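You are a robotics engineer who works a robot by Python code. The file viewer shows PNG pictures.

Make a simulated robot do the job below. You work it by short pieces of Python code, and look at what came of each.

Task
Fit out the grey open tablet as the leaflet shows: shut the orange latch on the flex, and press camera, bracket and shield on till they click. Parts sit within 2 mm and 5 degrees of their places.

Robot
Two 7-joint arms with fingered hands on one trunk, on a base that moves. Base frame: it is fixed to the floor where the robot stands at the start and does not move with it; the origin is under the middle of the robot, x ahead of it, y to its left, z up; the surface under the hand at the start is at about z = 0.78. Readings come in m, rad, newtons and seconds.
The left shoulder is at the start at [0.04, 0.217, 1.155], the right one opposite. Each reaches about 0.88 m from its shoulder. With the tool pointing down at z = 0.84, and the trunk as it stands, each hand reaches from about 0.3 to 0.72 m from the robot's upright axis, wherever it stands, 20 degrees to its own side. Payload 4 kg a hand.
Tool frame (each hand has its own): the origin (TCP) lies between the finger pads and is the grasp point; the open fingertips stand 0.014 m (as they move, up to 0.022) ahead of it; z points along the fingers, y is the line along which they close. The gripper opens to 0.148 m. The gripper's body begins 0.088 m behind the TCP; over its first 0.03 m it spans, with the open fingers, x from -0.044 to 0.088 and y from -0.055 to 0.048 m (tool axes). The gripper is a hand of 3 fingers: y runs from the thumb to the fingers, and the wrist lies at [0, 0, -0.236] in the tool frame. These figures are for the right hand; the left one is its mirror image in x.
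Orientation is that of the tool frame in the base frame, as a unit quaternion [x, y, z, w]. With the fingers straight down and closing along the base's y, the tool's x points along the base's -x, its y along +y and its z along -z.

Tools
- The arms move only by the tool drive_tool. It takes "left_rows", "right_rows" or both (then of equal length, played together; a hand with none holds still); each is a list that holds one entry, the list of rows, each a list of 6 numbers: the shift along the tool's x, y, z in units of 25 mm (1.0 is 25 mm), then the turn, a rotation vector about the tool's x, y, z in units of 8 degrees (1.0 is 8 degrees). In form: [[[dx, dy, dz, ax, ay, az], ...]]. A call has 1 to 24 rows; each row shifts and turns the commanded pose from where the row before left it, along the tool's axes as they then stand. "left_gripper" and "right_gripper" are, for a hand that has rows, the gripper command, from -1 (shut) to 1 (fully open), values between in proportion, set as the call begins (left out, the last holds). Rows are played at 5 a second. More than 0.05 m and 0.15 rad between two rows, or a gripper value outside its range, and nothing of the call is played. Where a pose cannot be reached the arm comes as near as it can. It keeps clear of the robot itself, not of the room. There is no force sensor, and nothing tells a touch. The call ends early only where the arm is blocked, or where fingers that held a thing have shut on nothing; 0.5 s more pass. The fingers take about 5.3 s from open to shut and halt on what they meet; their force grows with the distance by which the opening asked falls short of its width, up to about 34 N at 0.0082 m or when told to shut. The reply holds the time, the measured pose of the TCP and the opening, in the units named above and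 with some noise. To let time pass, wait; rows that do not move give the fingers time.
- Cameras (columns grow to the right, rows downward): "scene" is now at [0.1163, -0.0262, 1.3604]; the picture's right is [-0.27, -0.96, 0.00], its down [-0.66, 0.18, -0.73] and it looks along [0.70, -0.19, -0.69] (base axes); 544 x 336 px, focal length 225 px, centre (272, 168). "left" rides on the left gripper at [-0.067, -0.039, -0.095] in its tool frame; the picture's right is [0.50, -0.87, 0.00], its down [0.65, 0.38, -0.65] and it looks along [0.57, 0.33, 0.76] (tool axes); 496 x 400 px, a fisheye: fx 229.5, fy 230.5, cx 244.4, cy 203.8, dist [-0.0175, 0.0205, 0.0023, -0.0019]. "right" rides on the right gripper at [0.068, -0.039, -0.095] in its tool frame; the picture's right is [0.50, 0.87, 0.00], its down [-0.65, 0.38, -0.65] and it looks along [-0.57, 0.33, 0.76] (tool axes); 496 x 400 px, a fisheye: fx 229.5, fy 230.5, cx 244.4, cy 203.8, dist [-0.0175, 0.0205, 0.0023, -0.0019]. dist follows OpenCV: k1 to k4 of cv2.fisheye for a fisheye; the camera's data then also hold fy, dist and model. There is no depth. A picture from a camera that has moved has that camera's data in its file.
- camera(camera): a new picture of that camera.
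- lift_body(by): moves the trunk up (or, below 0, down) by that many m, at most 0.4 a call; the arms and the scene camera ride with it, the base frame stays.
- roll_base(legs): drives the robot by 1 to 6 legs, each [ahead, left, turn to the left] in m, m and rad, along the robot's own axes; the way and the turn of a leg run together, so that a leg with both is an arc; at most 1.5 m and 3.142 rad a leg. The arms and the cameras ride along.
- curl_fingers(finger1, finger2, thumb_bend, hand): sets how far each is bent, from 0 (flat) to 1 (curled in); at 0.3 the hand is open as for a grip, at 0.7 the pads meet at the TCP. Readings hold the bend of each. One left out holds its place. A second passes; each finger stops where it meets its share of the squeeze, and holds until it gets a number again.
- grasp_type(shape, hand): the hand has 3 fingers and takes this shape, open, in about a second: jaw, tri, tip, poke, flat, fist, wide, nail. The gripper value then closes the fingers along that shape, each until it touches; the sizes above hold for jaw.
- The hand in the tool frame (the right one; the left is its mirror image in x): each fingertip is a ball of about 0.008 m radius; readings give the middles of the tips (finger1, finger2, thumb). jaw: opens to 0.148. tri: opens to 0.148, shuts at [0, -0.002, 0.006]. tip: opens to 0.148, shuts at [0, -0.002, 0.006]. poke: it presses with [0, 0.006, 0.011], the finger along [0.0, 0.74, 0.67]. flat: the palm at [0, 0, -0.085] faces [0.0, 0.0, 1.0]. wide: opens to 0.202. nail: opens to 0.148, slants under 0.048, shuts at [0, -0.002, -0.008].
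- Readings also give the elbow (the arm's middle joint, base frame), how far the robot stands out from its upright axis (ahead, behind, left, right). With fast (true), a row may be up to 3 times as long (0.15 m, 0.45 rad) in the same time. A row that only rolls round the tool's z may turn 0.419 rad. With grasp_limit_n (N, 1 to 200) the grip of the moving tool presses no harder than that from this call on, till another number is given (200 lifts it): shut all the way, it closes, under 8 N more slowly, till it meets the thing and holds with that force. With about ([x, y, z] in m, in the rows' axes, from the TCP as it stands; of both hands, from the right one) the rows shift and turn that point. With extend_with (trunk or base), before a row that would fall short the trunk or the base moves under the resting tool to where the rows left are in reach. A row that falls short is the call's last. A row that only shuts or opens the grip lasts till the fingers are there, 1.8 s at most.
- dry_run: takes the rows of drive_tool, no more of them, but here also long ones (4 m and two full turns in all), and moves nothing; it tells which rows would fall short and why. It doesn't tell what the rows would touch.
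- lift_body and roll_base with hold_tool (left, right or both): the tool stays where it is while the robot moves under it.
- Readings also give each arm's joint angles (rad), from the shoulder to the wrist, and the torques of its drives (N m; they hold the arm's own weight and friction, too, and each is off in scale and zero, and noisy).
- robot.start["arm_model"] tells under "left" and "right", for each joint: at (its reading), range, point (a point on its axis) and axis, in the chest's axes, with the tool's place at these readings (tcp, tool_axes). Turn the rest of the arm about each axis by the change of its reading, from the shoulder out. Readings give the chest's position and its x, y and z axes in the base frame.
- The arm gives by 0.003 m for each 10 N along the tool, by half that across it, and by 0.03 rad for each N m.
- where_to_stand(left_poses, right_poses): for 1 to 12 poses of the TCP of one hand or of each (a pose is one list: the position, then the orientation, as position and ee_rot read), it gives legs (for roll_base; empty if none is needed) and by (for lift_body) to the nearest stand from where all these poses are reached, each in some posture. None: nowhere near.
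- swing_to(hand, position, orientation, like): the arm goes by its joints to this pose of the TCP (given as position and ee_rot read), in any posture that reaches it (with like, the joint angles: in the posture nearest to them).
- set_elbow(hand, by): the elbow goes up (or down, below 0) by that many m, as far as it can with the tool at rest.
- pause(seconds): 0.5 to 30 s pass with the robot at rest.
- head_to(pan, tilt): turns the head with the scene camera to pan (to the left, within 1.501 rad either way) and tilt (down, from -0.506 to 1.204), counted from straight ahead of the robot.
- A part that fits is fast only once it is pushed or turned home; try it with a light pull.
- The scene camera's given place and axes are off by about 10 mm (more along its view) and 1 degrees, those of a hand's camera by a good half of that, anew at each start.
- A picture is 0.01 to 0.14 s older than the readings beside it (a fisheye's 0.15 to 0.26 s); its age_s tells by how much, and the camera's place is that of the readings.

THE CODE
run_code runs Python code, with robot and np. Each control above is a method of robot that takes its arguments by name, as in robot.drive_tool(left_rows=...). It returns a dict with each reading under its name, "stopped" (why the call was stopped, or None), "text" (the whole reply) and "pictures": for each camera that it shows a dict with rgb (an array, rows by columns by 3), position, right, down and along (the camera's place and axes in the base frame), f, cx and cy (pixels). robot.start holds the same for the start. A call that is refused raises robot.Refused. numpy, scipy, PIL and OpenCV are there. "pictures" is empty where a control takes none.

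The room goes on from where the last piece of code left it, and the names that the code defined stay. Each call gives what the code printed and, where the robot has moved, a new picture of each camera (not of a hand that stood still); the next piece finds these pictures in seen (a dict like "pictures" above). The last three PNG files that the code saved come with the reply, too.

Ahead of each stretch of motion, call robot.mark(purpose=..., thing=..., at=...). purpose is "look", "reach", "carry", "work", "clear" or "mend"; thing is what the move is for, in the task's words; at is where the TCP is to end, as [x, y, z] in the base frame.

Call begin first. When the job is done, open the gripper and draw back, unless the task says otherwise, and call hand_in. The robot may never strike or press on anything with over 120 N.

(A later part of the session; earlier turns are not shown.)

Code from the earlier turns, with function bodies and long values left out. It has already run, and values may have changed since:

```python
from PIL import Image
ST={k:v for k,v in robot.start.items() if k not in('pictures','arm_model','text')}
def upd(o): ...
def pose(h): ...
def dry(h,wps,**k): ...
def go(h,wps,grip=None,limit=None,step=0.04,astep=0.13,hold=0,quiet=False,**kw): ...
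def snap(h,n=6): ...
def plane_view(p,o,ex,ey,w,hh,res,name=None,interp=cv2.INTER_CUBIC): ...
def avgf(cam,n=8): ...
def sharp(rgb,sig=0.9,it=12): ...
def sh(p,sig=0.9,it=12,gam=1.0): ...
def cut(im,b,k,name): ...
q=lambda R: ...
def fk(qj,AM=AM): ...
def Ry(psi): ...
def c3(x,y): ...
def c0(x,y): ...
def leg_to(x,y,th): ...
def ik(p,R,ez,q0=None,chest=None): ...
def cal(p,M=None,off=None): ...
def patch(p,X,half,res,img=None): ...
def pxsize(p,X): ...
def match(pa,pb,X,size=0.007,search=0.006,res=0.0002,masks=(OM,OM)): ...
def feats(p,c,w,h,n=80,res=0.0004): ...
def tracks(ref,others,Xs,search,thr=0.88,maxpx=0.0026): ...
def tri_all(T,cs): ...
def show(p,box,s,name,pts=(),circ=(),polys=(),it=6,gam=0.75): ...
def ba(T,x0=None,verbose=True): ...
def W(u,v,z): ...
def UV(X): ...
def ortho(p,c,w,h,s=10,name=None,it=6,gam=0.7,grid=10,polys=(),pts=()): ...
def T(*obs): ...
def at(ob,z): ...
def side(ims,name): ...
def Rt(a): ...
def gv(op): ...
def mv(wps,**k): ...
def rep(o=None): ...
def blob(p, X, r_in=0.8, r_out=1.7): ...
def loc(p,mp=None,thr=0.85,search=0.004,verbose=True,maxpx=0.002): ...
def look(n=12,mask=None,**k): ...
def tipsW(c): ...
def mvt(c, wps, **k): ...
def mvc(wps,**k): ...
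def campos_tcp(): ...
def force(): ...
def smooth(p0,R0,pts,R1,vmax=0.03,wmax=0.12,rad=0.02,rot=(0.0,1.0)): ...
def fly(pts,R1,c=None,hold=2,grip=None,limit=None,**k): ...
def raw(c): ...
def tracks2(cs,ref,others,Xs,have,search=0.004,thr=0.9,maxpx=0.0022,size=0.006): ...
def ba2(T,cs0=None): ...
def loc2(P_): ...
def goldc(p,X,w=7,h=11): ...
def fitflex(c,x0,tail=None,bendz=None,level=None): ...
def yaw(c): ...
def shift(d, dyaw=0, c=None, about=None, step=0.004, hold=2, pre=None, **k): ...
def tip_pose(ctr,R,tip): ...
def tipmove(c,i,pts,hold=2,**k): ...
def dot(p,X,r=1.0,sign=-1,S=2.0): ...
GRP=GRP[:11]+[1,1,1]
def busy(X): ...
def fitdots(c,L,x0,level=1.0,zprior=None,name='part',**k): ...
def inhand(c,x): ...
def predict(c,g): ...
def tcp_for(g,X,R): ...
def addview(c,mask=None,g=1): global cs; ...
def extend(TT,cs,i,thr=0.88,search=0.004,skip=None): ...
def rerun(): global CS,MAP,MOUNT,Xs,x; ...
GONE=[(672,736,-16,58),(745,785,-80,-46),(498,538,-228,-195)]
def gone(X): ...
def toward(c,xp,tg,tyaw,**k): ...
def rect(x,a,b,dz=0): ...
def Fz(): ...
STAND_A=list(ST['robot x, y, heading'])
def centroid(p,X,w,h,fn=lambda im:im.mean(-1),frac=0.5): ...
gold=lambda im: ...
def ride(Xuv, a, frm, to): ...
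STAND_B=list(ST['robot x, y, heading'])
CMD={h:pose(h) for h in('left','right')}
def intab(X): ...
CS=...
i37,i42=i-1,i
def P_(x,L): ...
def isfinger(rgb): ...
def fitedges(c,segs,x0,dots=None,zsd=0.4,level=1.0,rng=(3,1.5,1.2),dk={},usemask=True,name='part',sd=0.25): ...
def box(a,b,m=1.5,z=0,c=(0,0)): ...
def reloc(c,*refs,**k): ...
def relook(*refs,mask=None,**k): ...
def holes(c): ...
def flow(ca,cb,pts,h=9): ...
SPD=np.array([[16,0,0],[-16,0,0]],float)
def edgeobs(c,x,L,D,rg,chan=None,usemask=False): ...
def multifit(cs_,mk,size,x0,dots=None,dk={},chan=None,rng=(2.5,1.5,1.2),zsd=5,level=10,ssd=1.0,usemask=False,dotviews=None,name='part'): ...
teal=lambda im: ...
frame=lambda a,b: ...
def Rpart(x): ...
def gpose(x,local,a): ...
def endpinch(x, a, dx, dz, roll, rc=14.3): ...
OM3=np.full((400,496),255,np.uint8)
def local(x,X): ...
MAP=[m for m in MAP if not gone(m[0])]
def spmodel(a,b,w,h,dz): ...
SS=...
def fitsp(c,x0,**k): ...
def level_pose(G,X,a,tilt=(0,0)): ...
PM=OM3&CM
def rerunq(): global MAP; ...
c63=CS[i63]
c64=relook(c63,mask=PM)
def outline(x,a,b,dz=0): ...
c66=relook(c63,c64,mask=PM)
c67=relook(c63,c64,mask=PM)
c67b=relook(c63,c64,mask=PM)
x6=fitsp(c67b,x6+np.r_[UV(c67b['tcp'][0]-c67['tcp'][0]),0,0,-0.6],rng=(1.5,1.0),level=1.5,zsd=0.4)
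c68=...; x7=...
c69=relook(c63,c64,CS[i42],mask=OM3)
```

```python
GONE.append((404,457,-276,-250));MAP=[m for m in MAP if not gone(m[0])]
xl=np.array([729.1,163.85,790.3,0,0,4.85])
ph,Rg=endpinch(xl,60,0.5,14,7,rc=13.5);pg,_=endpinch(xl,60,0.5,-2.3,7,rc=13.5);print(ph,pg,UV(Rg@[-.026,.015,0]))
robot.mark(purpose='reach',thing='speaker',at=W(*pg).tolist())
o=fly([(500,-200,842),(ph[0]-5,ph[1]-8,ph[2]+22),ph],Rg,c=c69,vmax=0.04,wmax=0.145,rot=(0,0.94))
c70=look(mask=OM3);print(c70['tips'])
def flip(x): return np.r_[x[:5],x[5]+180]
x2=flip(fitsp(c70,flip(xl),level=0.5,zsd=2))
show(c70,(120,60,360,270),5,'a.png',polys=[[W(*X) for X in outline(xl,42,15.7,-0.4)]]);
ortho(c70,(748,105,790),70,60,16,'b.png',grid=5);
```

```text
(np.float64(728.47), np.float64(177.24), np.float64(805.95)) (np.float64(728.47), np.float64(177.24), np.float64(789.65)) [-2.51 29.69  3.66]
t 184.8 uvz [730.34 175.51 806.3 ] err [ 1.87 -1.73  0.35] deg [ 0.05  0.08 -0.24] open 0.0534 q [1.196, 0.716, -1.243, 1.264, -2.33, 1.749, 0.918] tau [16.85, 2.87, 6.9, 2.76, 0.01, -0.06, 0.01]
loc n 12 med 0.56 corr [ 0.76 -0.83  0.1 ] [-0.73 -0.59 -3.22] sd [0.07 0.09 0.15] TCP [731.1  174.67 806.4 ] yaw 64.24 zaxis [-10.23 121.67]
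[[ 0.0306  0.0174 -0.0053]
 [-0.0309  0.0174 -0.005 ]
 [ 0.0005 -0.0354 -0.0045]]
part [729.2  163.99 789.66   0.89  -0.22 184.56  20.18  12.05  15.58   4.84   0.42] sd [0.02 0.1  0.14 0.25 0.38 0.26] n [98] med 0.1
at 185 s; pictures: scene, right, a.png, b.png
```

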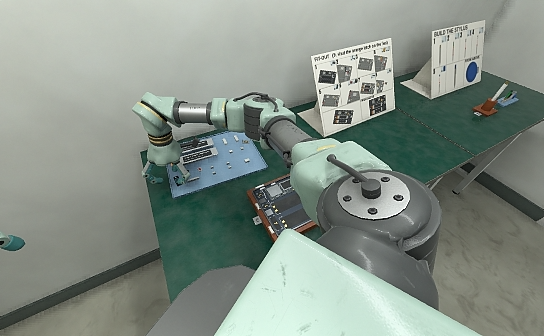

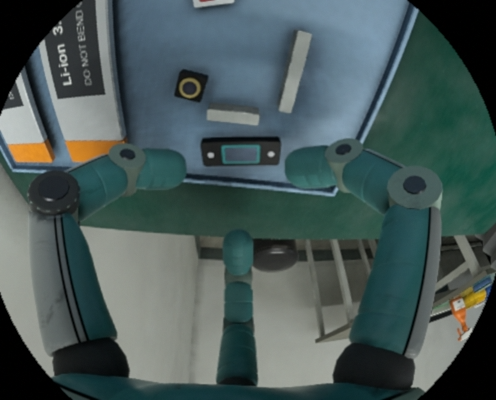

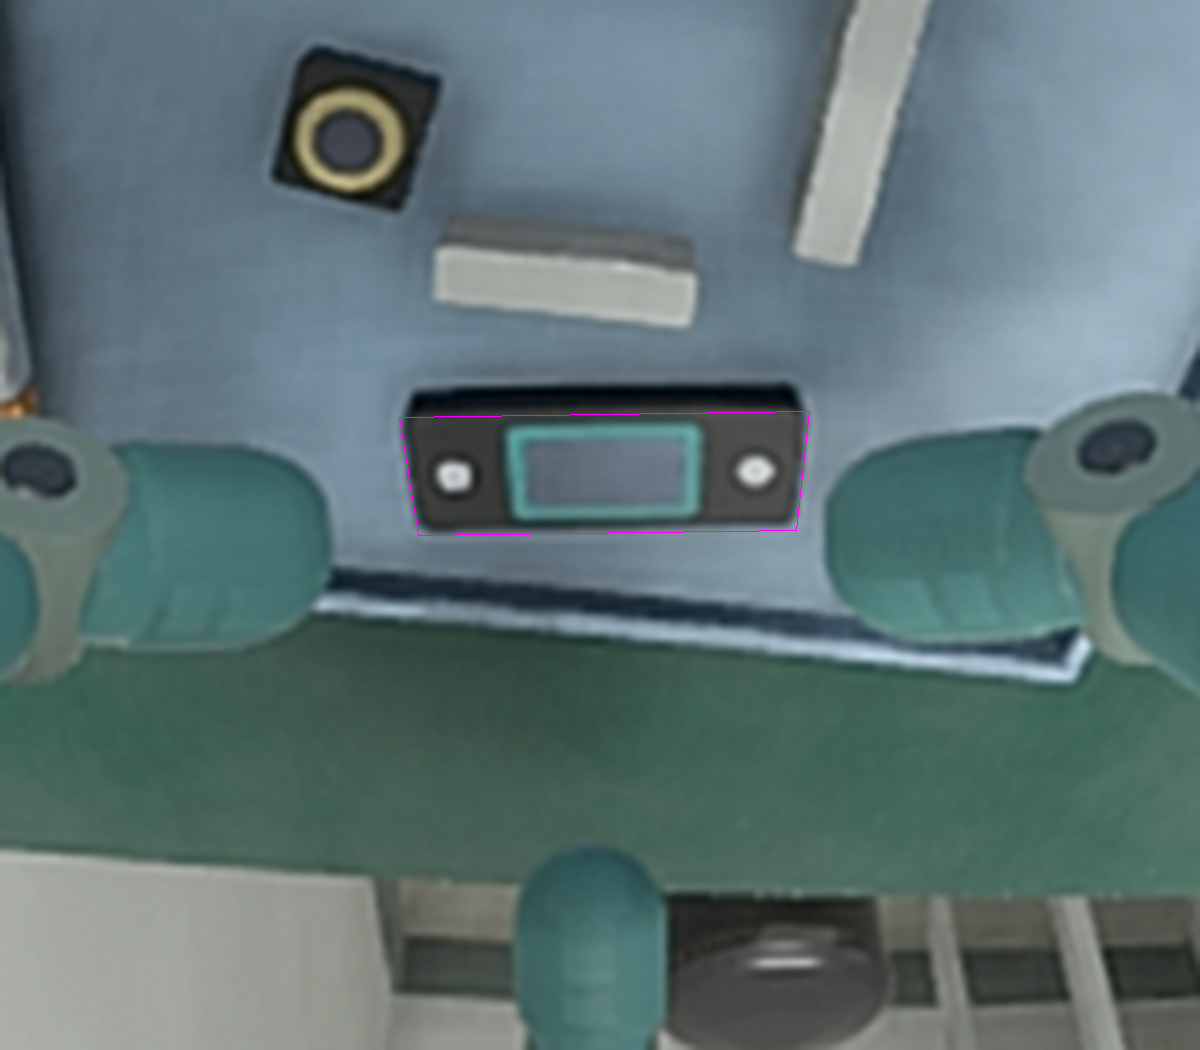

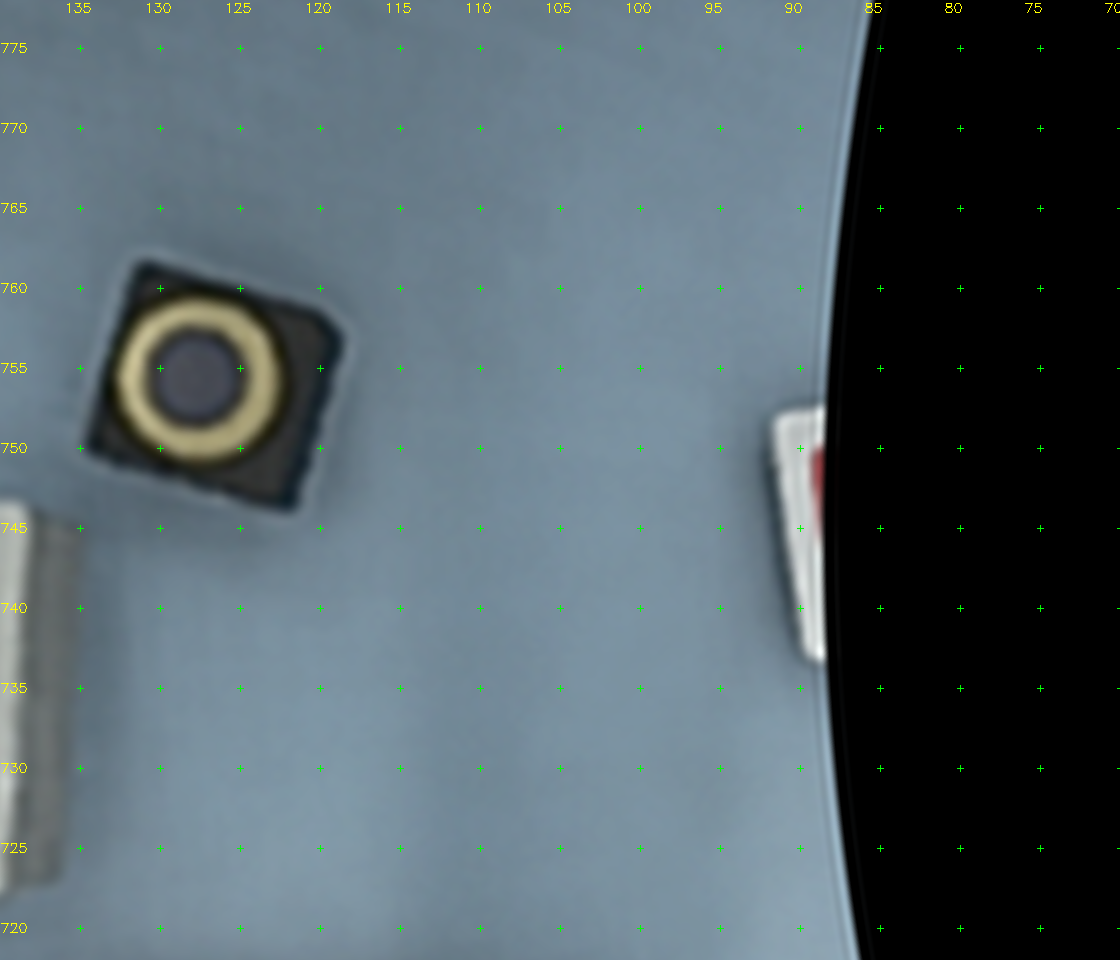

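```python
import inspect
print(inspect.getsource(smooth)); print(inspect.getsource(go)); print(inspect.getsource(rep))
xs=np.r_[729.15,163.95,790.0,0,0,4.7]
tg,Rg=endpinch(xs,60,0.5,-2.3,7,rc=13.5);print(tg, UV(c70['tcp'][0]))
im,px=ortho(c70,(745,140,790),110,100,8,'a.png',polys=[outline(xs,42,15.7)])
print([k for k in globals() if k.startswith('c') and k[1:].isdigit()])
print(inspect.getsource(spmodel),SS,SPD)
```

```text
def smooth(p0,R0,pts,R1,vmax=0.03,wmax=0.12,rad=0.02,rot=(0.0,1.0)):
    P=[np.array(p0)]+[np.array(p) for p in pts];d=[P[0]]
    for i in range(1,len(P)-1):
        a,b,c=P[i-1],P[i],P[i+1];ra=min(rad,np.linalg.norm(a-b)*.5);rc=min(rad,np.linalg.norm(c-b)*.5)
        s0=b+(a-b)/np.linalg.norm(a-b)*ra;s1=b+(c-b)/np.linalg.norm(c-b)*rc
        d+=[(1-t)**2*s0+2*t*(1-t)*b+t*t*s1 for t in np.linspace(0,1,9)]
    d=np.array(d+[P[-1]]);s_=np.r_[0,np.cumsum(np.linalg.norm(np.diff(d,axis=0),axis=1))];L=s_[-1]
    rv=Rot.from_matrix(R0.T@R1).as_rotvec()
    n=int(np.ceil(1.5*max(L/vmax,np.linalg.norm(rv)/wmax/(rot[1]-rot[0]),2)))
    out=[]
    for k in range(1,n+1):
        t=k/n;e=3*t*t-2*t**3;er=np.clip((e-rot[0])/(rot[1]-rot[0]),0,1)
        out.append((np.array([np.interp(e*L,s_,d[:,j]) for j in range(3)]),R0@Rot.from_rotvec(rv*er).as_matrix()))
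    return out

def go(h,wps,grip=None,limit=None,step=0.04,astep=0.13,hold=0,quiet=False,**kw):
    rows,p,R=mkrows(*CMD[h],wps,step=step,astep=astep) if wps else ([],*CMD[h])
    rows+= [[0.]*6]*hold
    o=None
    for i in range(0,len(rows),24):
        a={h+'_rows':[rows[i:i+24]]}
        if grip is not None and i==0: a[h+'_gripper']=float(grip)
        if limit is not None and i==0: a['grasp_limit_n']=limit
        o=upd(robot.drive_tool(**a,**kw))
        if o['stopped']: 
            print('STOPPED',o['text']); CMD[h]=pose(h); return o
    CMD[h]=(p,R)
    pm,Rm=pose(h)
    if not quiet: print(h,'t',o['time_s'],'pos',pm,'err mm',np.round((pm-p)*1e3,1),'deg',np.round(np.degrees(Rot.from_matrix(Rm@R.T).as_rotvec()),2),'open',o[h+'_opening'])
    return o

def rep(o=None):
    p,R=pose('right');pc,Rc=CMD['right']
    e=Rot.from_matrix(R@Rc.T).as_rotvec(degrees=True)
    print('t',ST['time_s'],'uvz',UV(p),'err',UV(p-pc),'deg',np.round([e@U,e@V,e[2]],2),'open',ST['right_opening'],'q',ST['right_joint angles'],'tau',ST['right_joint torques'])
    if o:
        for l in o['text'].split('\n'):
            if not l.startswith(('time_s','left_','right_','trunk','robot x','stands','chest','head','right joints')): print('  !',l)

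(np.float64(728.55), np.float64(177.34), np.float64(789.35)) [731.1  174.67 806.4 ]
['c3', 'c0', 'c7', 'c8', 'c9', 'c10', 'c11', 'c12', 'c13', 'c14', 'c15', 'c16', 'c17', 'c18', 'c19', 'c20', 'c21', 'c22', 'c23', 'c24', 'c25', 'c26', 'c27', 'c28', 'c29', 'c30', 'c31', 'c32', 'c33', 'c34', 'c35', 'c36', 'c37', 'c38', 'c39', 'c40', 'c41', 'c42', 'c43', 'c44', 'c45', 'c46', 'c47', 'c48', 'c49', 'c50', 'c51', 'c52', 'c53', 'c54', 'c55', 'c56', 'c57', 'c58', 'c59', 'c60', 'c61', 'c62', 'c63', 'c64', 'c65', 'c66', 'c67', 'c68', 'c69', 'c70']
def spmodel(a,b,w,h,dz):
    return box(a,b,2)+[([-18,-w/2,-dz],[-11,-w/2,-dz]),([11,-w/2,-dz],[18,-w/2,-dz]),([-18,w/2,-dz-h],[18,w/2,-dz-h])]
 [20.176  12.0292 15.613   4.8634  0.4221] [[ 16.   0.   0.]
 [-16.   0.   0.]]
at 185 s; pictures: a.png
```

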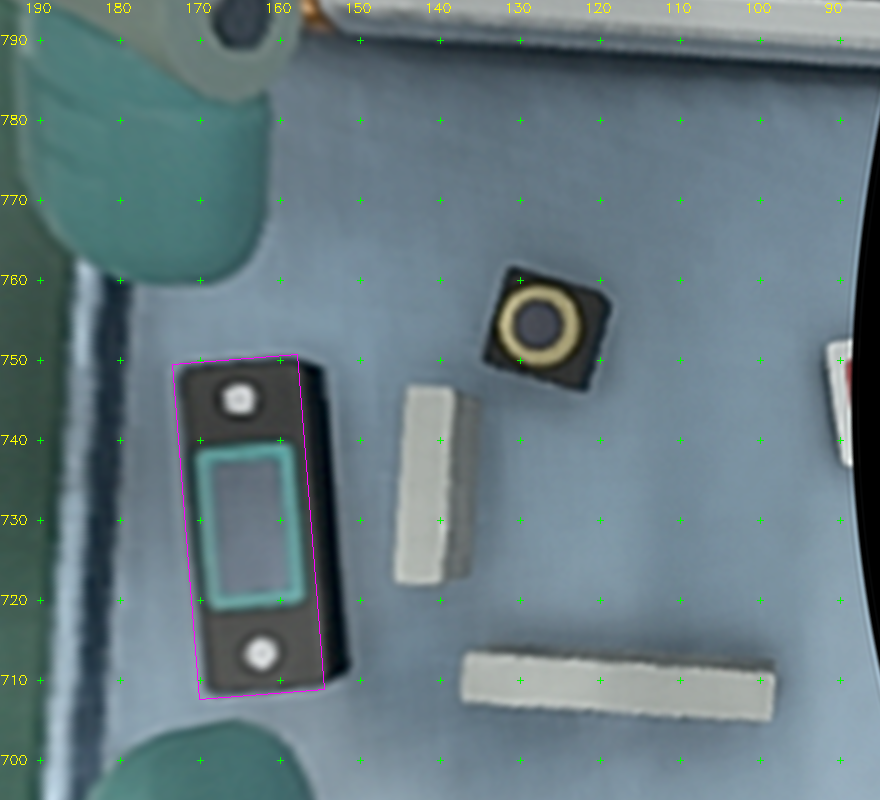

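```python
import glob,os
fs=sorted(glob.glob('*.png'),key=os.path.getmtime);print(os.getcwd(),fs)
print([UV(t) for t in tipsW(c70)])
for i,c in enumerate(CS): print(i,UV(c['position']))
```

```text
/workdir/runs/start0 ['c.png', 'b.png', 'a.png']
[array([702.24, 154.07, 809.51]), array([728.81, 209.18, 815.69]), array([762.85, 158.53, 808.63])]
0 [ 353.69 -237.49 1172.65]
1 [ 553.14 -384.65  955.53]
2 [ 486.7  -238.15  940.88]
3 [606.23  78.89 941.95]
4 [677.9  -26.36 915.57]
5 [ 588.21 -633.43 1024.95]
6 [ 599.4  -630.7  1005.94]
7 [724.83 -45.83 902.46]
8 [689.45 -42.28 874.76]
9 [689.39 -43.1  887.57]
10 [ 475.25 -306.82  910.98]
11 [ 514.62 -274.14  926.65]
12 [ 507.92 -285.37  918.11]
13 [695.87 -65.47 895.15]
14 [ 447.34 -205.61  910.97]
15 [ 813.93 -122.77  897.76]
16 [ 451.22 -208.12  917.59]
17 [ 539.24 -310.23  926.61]
18 [ 452.28 -201.35  903.77]
at 185 s; pictures: none, as the robot has not moved
```

```python
show(CS[6],(0,0,496,400),3,'a.png');
ortho(CS[14],(470,-100,808),170,180,6,'b.png')
ortho(CS[2],(478,-155,808),270,190,4,'c.png');
```

```text
at 185 s; pictures: a.png, b.png, c.png
```

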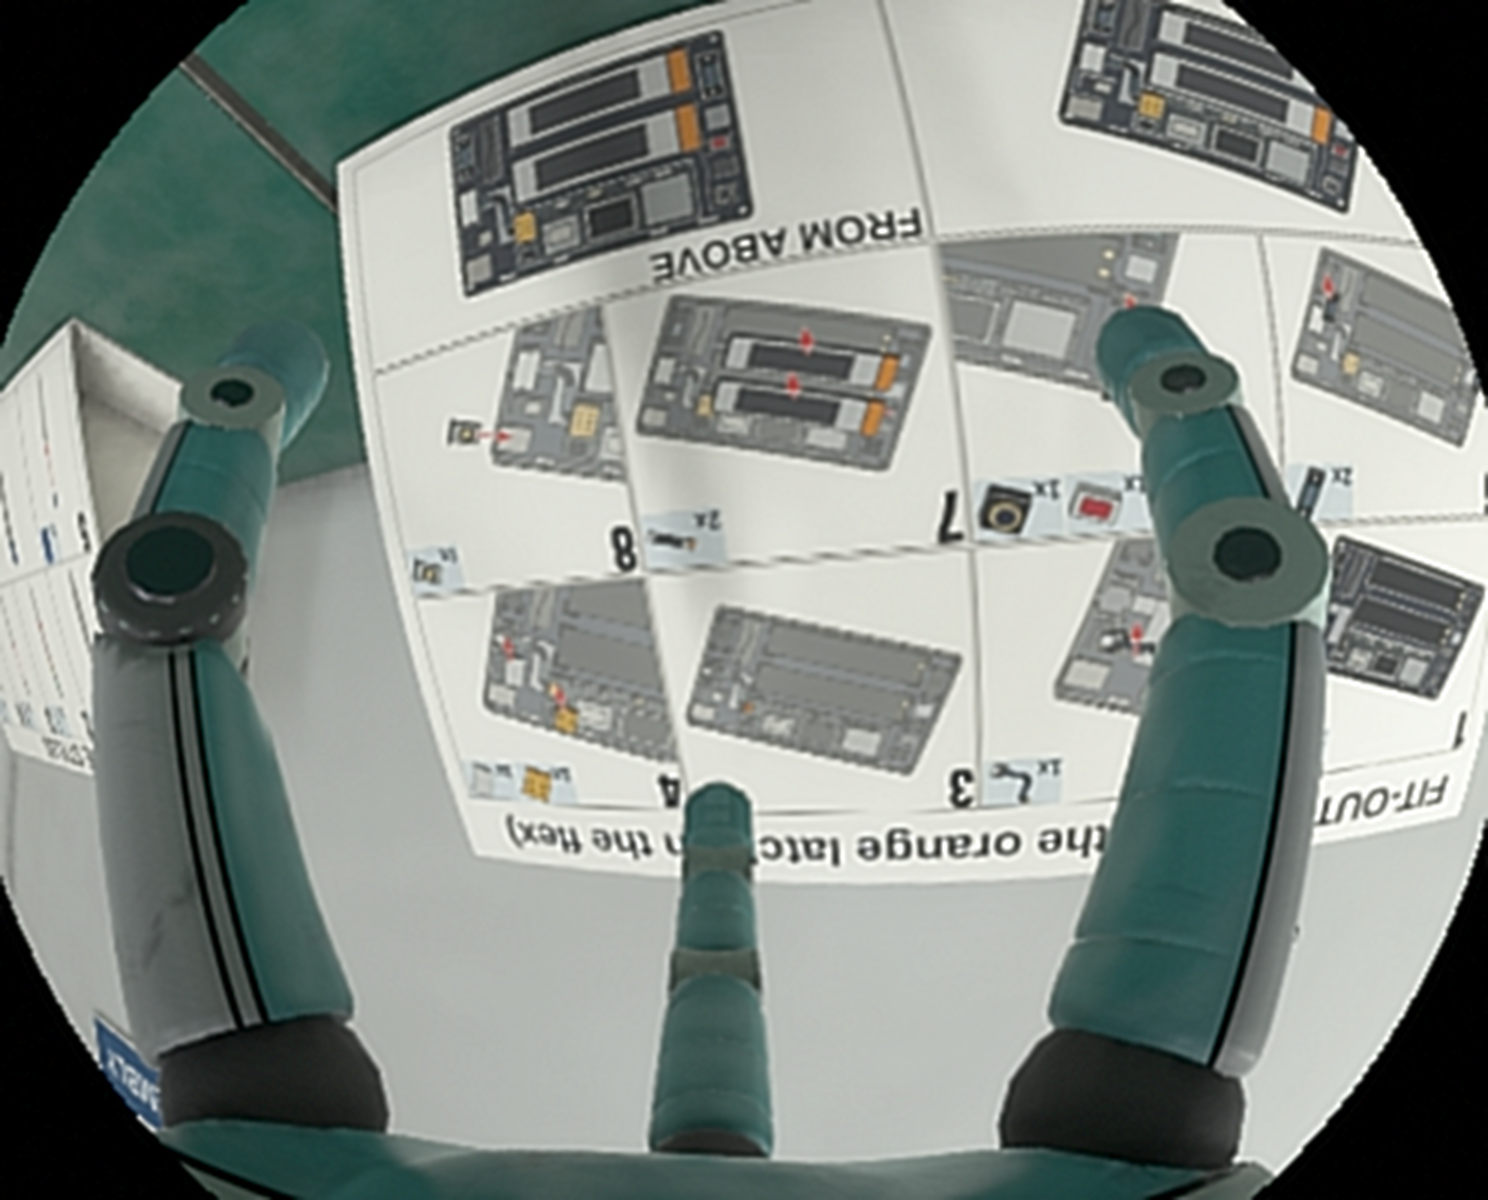

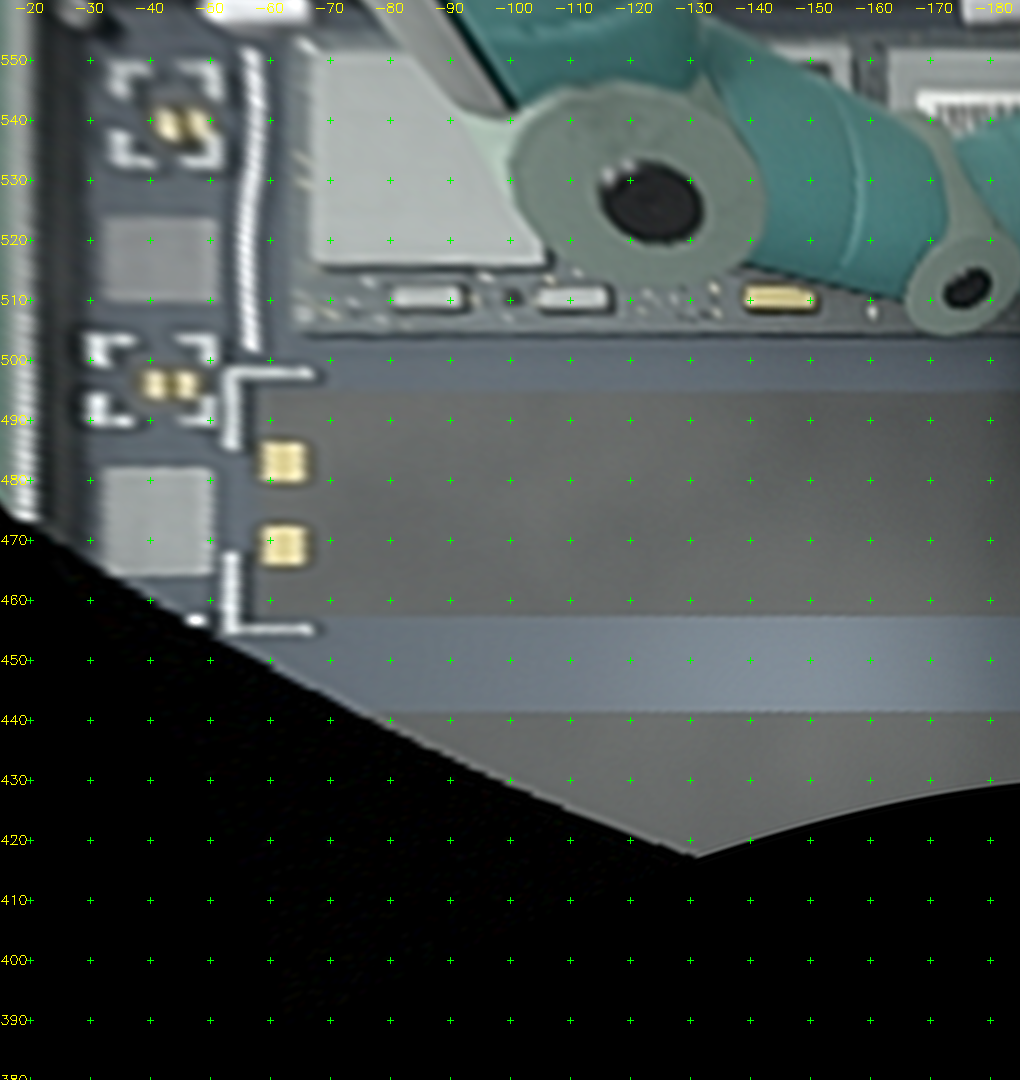

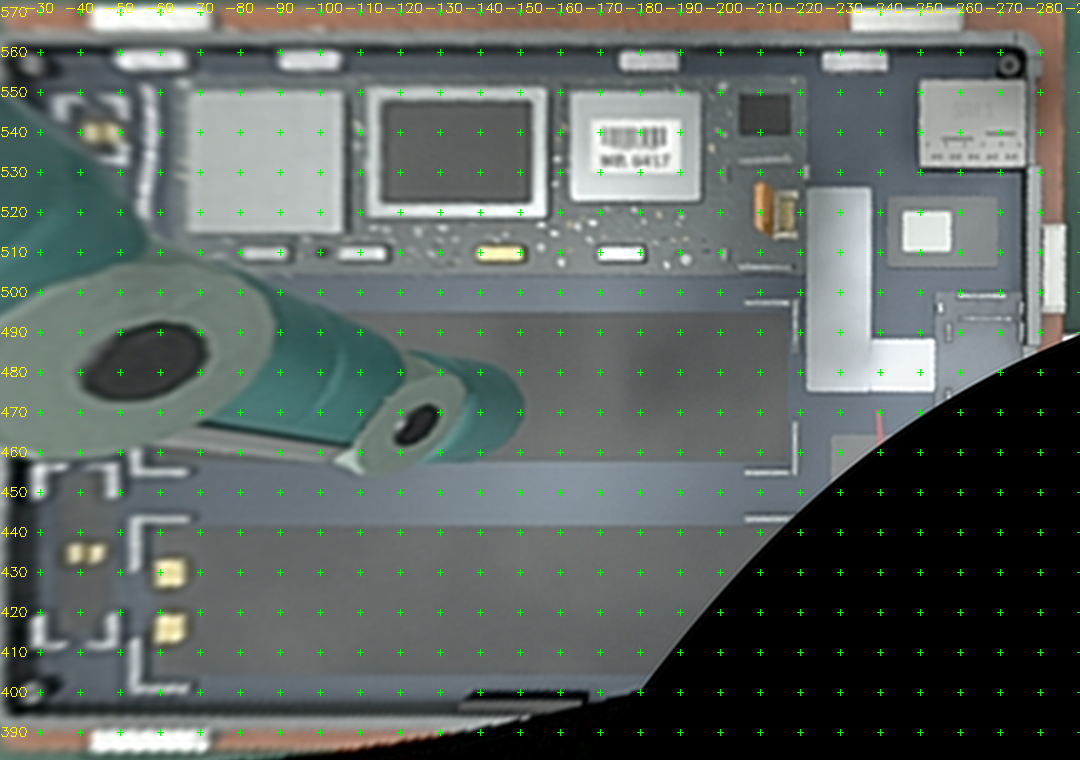

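```python
robot.mark(purpose='reach',thing='speaker',at=list(W(*tg)))
fly([(tg[0],tg[1],tg[2]+7),tg],Rg,c=c70,vmax=0.006,rad=0.004,hold=2)
c71=relook(c70,mask=OM3)
print(UV(c71['tcp'][0]),[local(xs,t) for t in tipsW(c71)])
x71=flip(fitsp(c71,flip(xs),zsd=0.5,level=1))
show(c71,(0,0,496,300),2,'a.png',polys=[[W(*p) for p in outline(xs,42,15.7)]]);
```

```text
t 186.3 uvz [728.72 178.15 789.7 ] err [0.17 0.81 0.35] deg [-0.05 -0.15 -0.05] open 0.0533 q [1.166, 0.705, -1.239, 1.257, -2.335, 1.717, 0.932] tau [15.91, 2.29, 6.17, 2.32, 0.13, 0.07, -0.04]
loc n 20 med 0.31 corr [-0.42 -0.8   0.52] [ 1.36  2.88 -3.02] sd [0.04 0.04 0.09] TCP [728.31 177.35 790.22] yaw 64.29 zaxis [ -9.74 121.91]
[728.31 177.35 790.22] [array([-30.18,  -4.77,   3.31]), array([ 0.77, 48.01,  9.52]), array([29.24, -4.06,  3.11])]
part [729.27 163.97 789.79   0.64  -0.25 184.74  20.18  12.03  15.6    4.84   0.39] sd [0.02 0.09 0.11 0.23 0.41 0.32] n [98] med 0.1
at 186 s; pictures: scene, right, a.png
```

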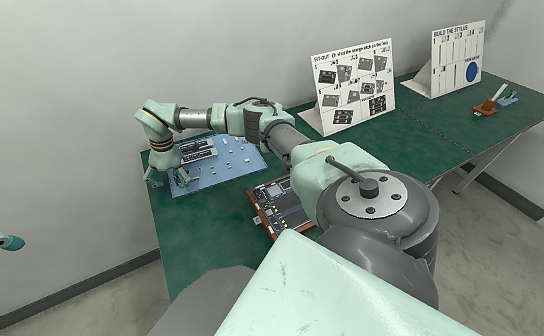

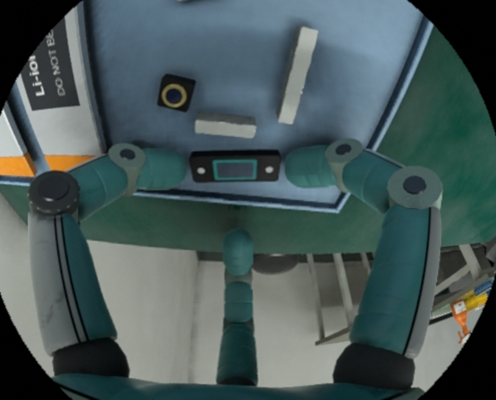

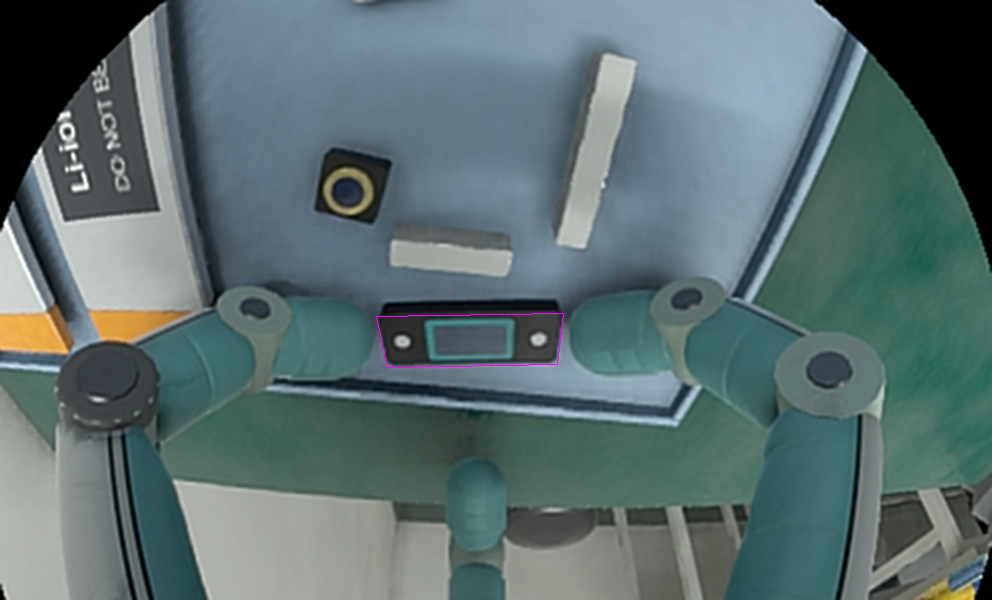

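```python
mvc([],grip=-1,limit=6,hold=2)
c72=relook(c71,c70,mask=OM3)
print(UV(c72['tcp'][0]),[local(xs,t) for t in tipsW(c72)])
x72=flip(fitsp(c72,flip(xs),zsd=1,level=3))
show(c72,(100,60,400,260),3,'a.png',polys=[[W(*p) for p in outline(xs,42,15.7)]]);
```

```text
t 189.3 uvz [728.5 177.7 789.5] err [-0.05  0.36  0.15] deg [ 0.12 -0.02  0.06] open 0.0345 q [1.166, 0.705, -1.239, 1.257, -2.335, 1.716, 0.932] tau [16.82, 2.82, 6.93, 2.66, 0.08, 0.0, -0.08]
loc n 37 med 0.22 corr [-0.43 -0.36  0.03] [ 0.37  1.41 -4.75] sd [0.03 0.02 0.1 ] TCP [728.07 177.34 789.53] yaw 64.29 zaxis [-10.61 124.03]
[728.07 177.34 789.53] [array([-26.02,  -0.93,   5.39]), array([ 0.19, 12.56, 10.4 ]), array([27.81, -4.15,  4.16])]
part [729.62 165.47 790.2    0.76   1.26 181.83  20.19  12.04  15.59   4.85   0.43] sd [0.02 0.08 0.1  0.23 0.43 0.35] n [98] med 0.1
at 189 s; pictures: scene, right, a.png
```

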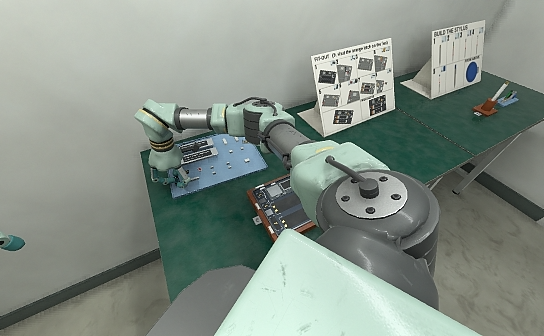

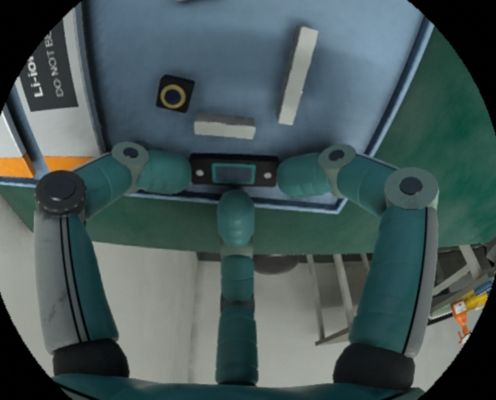

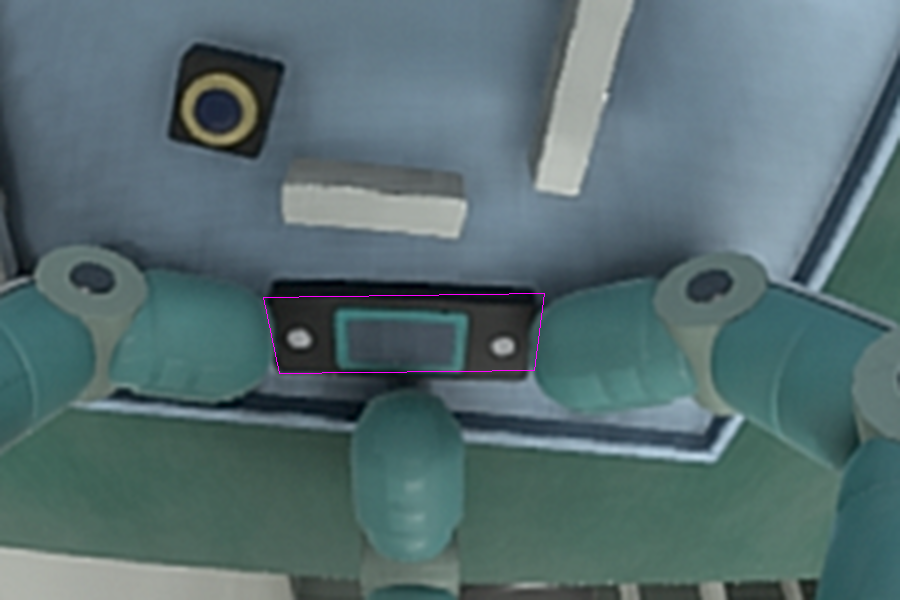

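```python
G2=inhand(c72,x72)
tgh,Rh=level_pose(G2,(434.5,-39.5,826),0,(0,0));print(tgh)
CMD['right']=(c72['tcp'][0].copy(),c72['tcp'][1].copy())
p0=UV(c72['tcp'][0])
wps=smooth(*CMD['right'],[W(p0[0],p0[1],835),W(tgh[0]+20,tgh[1]+14,845),W(*tgh)],Rh,vmax=0.04,rad=0.03)
print(len(wps));dry('right',wps,step=0.049,astep=0.149)
ortho(CS[2],(434,-45,809),60,80,10,'a.png');ortho(CS[0],(434,-45,809),60,80,10,'b.png');
```

```text
(np.float64(433.35), np.float64(-27.6), np.float64(825.13))
16
16 right hand would fall short: row 13, 14, 15 (row 13: joint 4 at its end (1 is at the shoulder); short by 0.015 m and 0.0 rad; the last pose is in reach with the trunk moved by 0.1 m; with extend_with the robot looks for a place from which the rows are in reach)
right fingertips at the last pose, as now bent (base frame): [[0.393, -0.119, 0.831], [0.421, -0.11, 0.836], [0.447, -0.129, 0.831]]
at 189 s; pictures: scene, a.png, b.png
```

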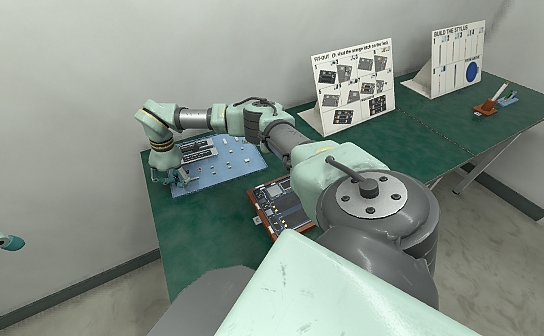

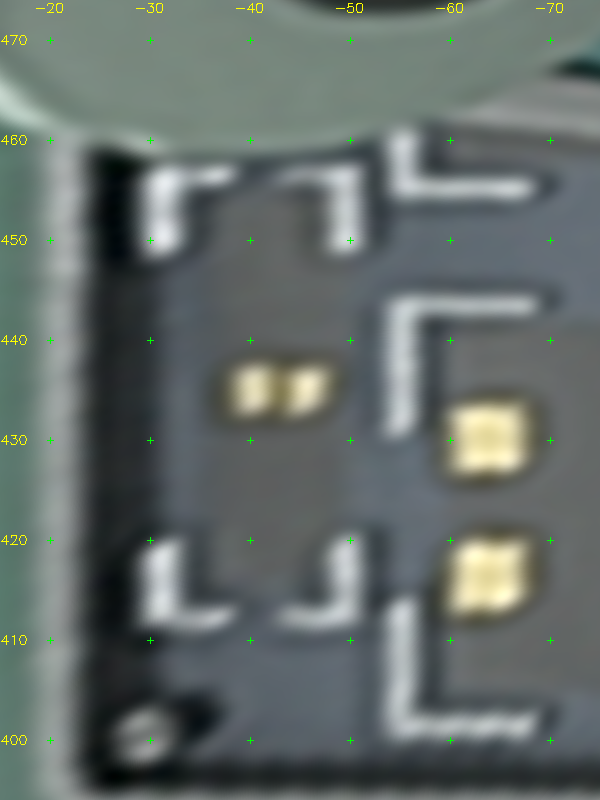

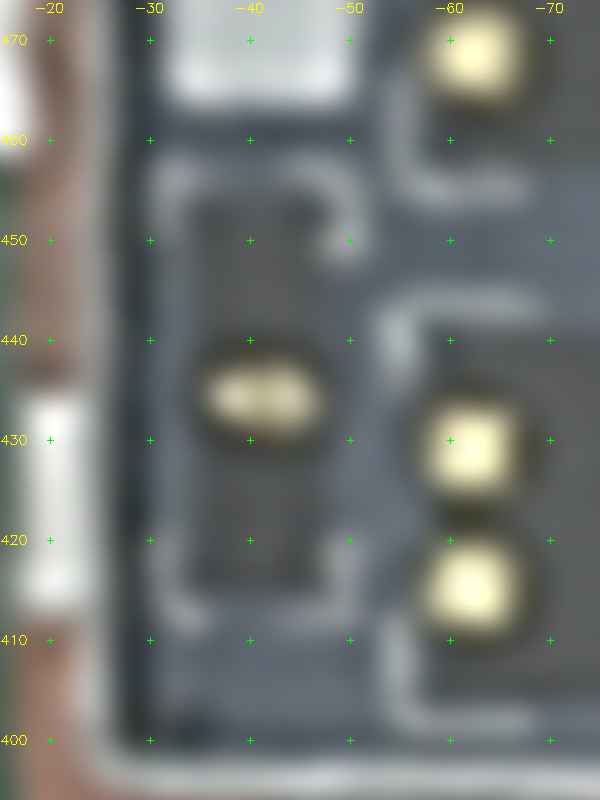

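```python
print(ST['chest position'],ST.get('trunk height'),[k for k in ST])
print(robot.start['arm_model']['right'] if False else [j['range'] for j in robot.start['arm_model']['right']['joints']] if 'joints' in robot.start['arm_model']['right'] else robot.start['arm_model']['right'])
C,c=(np.array(ST['chest axes']).T,np.array(ST['chest position']))
for dz in (0,0.03,0.05,0.08):
  for z in (812,826,845):
    t,R=level_pose(G2,(434.4,-40.4,z),0)
    print(dz,z,[np.round(ik(W(*t),R,ez,chest=(C,c+[0,0,dz]))[0],2) for ez in (1.1,)])
```

```text
[0.099, 0.132, 1.1539] None ['stopped', 'time_s', 'left_position', 'left_ee_rot', 'left_opening', 'left_shape', 'left_bend', 'left_fingertips', 'left_joint angles', 'left_joint torques', 'left_elbow', 'right_position', 'right_ee_rot', 'right_opening', 'right_shape', 'right_bend', 'right_fingertips', 'right_joint angles', 'right_joint torques', 'right_elbow', 'trunk travel left (down, up)', 'robot x, y, heading', 'stands out', 'chest position', 'chest axes', 'head pan, tilt', 'right hand out of reach, approached as far as the arm can', "right joints allow a turn about the tool's z of"]
{'at': [1.77116, 0.97267, -1.21213, 2.16142, -2.15112, 2.49949, 1.8696], 'range': [[-1.15192, 2.96706], [-0.40143, 2.56563], [-2.56563, 2.56563], [0.03491, 2.51327], [-2.86234, 2.86234], [-2.86234, 2.86234], [-3.00197, 3.00197]], 'point': [[0.0351, -0.1454, 0.0011], [0.0351, -0.2155, 0.0012], [0.0955, -0.3061, 0.0138], [0.2571, -0.5014, 0.0583], [0.3057, -0.4334, 0.1008], [0.3554, -0.2637, 0.1672], [0.3558, -0.2637, 0.1122]], 'axis': [[0.0, -1.0, 0.0009], [0.2032, -0.0009, -0.9791], [0.5514, -0.8263, 0.1152], [-0.4743, -0.1969, 0.858], [0.2631, 0.8984, 0.3516], [-0.2516, 0.8271, -0.5026], [0.0073, -0.0007, -1.0]], 'slides': [False, False, False, False,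 False, False, False], 'tcp': [0.3571, -0.2639, -0.0685], 'tool_axes': [[-1.0, -0.0004, -0.0073], [-0.0004, 1.0, -0.0007], [0.0073, -0.0007, -1.0]]}
0 812 [array([-0.19,  1.46, -0.28,  2.61, -2.52,  1.58,  1.6 ])]
0 826 [array([-0.28,  1.45, -0.12,  2.63, -2.49,  1.64,  1.56])]
0 845 [array([-0.35,  1.44,  0.05,  2.65, -2.44,  1.72,  1.52])]
0.03 812 [array([-0.21,  1.38, -0.33,  2.55, -2.62,  1.59,  1.55])]
0.03 826 [array([-0.27,  1.37, -0.21,  2.58, -2.59,  1.65,  1.52])]
0.03 845 [array([-0.31,  1.36, -0.08,  2.61, -2.55,  1.73,  1.48])]
0.05 812 [array([-0.23,  1.32, -0.35,  2.51, -2.68,  1.6 ,  1.51])]
0.05 826 [array([-3.42,  1.83,  2.9 ,  2.54, -2.66,  1.66,  1.48])]
0.05 845 [array([-0.31,  1.3 , -0.12,  2.58, -2.62,  1.74,  1.44])]
0.08 812 [array([-0.27,  1.23, -0.35,  2.45, -2.75,  1.61,  1.44])]
0.08 826 [array([-0.3 ,  1.22, -0.27,  2.48, -2.74,  1.67,  1.41])]
0.08 845 [array([-0.33,  1.21, -0.16,  2.52, -2.72,  1.75,  1.37])]
at 189 s; pictures: none, as the robot has not moved
```

```python
print(STAND_A,STAND_B,ST['stands out'],ST['trunk travel left (down, up)'],ST['robot x, y, heading'])
tgf,_=level_pose(G2,(434.4,-40.4,812.3),0)
robot.mark(purpose='carry',thing='speaker',at=list(W(*tgf)))
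shift((0,0,7),c=c72,step=0.003,hold=2)
c73=relook(c72,c70,mask=OM3)
xp=predict(c73,G2);print(xp)
x73=flip(fitsp(c73,flip(xp),zsd=2,level=5))
print([local(x73,t) for t in tipsW(c73)])
```

```text
[0.0945, 0.1311, 0.333] [0.0955, 0.0811, 0.776] [0.641, 0.276, 0.408, 0.507] [-0.325, 0.18] [0.0951, 0.13, 0.328]
t 190.4 uvz [727.4 177.6 795.6] err [-0.67  0.25 -0.93] deg [-0.02 -0.08  0.27] open 0.0342 q [1.176, 0.709, -1.243, 1.262, -2.334, 1.728, 0.93] tau [17.86, 3.07, 7.0, 2.79, 0.07, 0.06, -0.12]
loc n 31 med 0.16 corr [ 1.2  -0.33 -0.51] [ 0.43  1.06 -4.92] sd [0.03 0.03 0.1 ] TCP [728.6  177.26 795.09] yaw 64.28 zaxis [-10.25 124.09]
[730.15   165.39   795.77     0.76     1.2444   1.8333]
part [730.15 165.11 795.83   1.25   0.19 181.8   20.18  12.02  15.63   4.88   0.43] sd [0.02 0.11 0.13 0.26 0.51 0.4 ] n [92] med 0.1
[array([-25.9 ,  -4.72,   5.59]), array([-1.47, 11.14, 10.85]), array([27.47, -3.88,  4.06])]
at 190 s; pictures: scene, right
```

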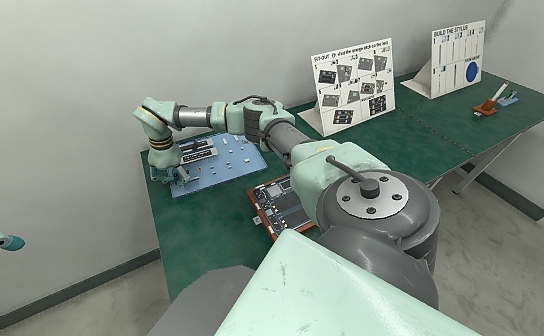

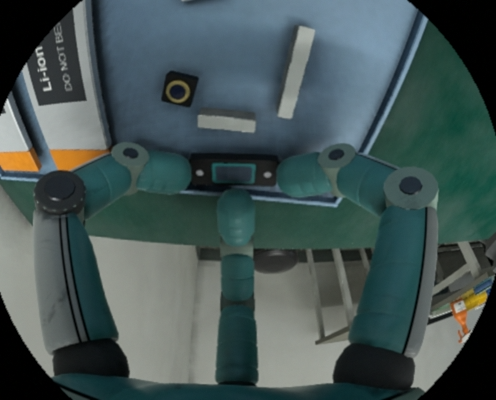

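```python
G2=inhand(c73,x73)
o=upd(robot.lift_body(by=0.1));print(o['stopped'],o['chest position'])
CMD={h:pose(h) for h in ('left','right')};print(UV(CMD['right'][0]))
tgh,Rh=level_pose(G2,(434.4,-38.5,828),0,(0,0));print(tgh)
wps=smooth(*CMD['right'],[W(tgh[0]+25,tgh[1]+17,845),W(*tgh)],Rh,vmax=0.04,rad=0.03)
print(len(wps));dry('right',wps,step=0.049,astep=0.149)
```

```text
None [0.1003, 0.133, 1.2551]
[728.54 177.51 895.3 ]
(np.float64(433.24), np.float64(-26.32), np.float64(826.99))
14
14 every row is in reach
right fingertips at the last pose, as now bent (base frame): [[0.393, -0.117, 0.834], [0.42, -0.107, 0.84], [0.446, -0.126, 0.833]]
at 192 s; pictures: scene, right, left
```

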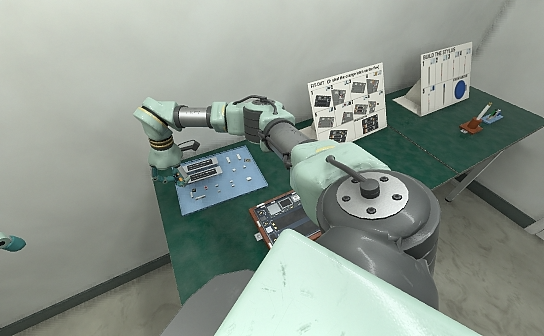

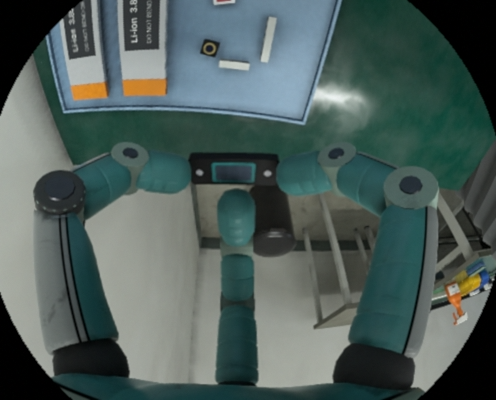

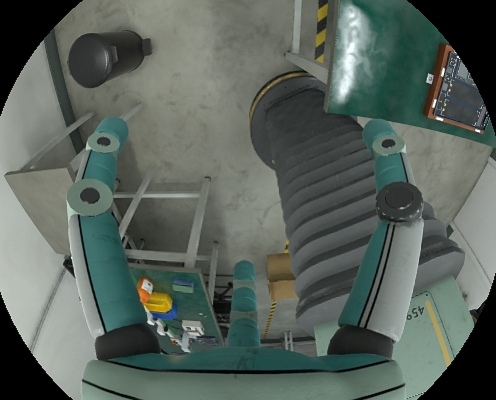

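```python
tgh,Rh=level_pose(G2,(434.4,-37.5,831),0,(0,0))
fly([(tgh[0]+25,tgh[1]+17,846),tgh],Rh,vmax=0.04,rad=0.03,hold=3)
c74=look(mask=PM)
xp=predict(c74,G2);print(xp)
x74=flip(fitsp(c74,flip(xp),zsd=2,level=5))
ortho(c74,(445,-60,809.3),100,120,9,'a.png');
```

```text
t 195.7 uvz [432.28 -24.47 830.8 ] err [-0.96  0.85  0.81] deg [0.05 0.05 0.24] open 0.0345 q [0.469, 1.393, -1.246, 2.435, -2.677, 1.339, 1.749] tau [4.19, 10.75, 4.72, 4.23, 0.12, 0.05, -0.09]
loc n 10 med 0.82 corr [ 0.59 -1.08  0.62] [-0.79  0.02  4.14] sd [0.07 0.1  0.19] TCP [432.87 -25.55 831.42] yaw 63.02 zaxis [ -5.49 102.61]
[434.13   -37.71   832.42     0.0024   0.0516   0.4737]
part [433.29 -38.14 832.34  -0.26  -1.84 182.75  20.17  12.02  15.61   4.86   0.41] sd [0.02 0.08 0.1  0.23 0.45 0.36] n [92] med 0.09
at 196 s; pictures: scene, right, a.png
```

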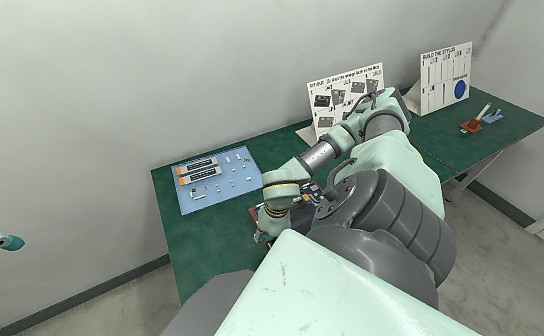

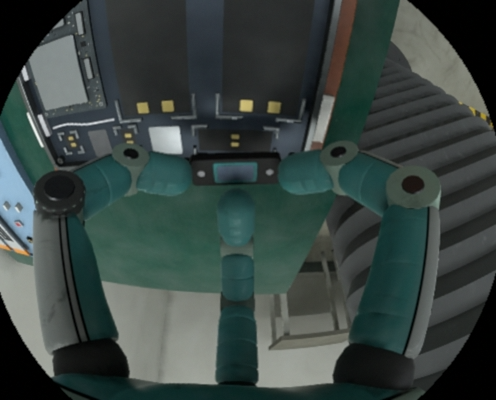

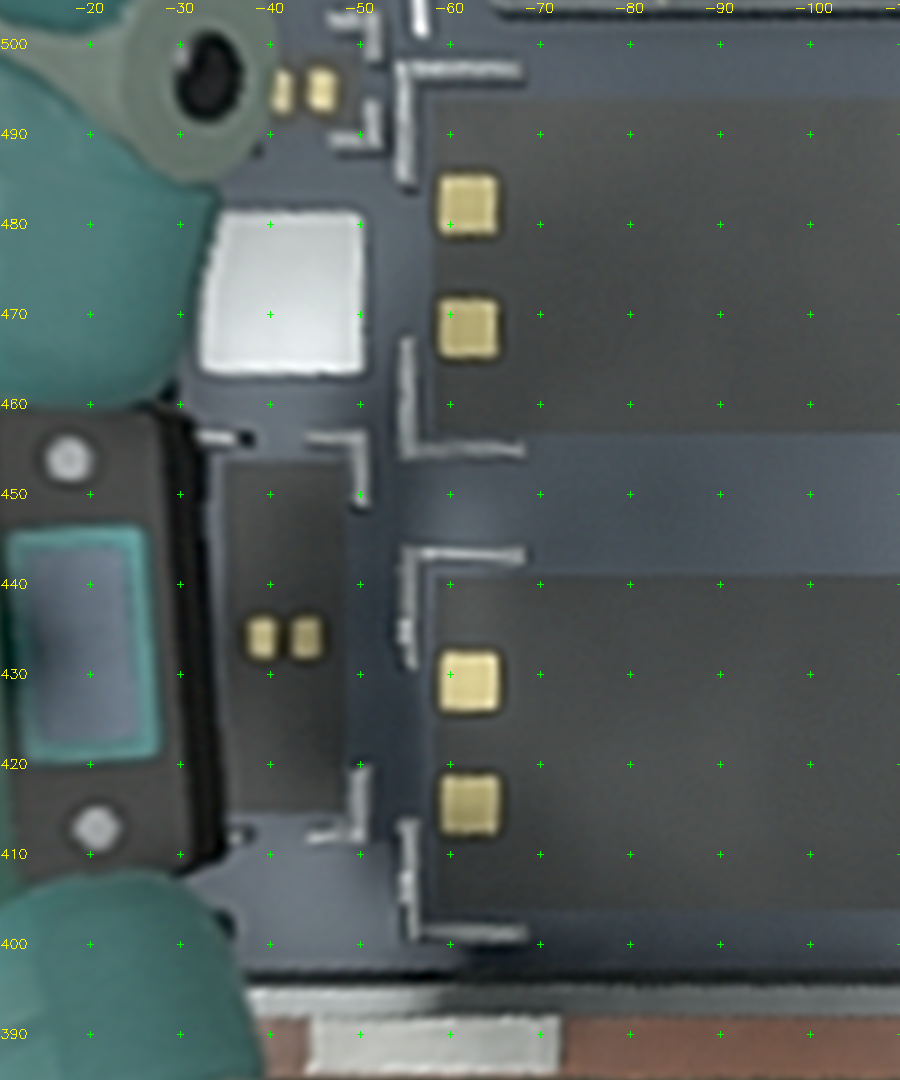

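```python
i=addview(c74,g=5) if False else None
print(GRP)
```

```text
[0, 0, 0, 1, 1, 0, 0, 1, 1, 1, 1, 1, 1, 1, 1, 2, 3, 4, 4]
at 196 s; pictures: none, as the robot has not moved
```

```python
# finger mask for this grip
PM2=np.full((400,496),255,np.uint8) if PM.dtype==np.uint8 else np.ones((400,496),PM.dtype)
print(PM.dtype,PM.max())
Image.fromarray((c74['rgb']*(0.4+0.6*(PM>0))[...,None]).astype(np.uint8)).resize((992,800)).save('a.png')
```

```text
uint8 255
at 196 s; pictures: a.png
```

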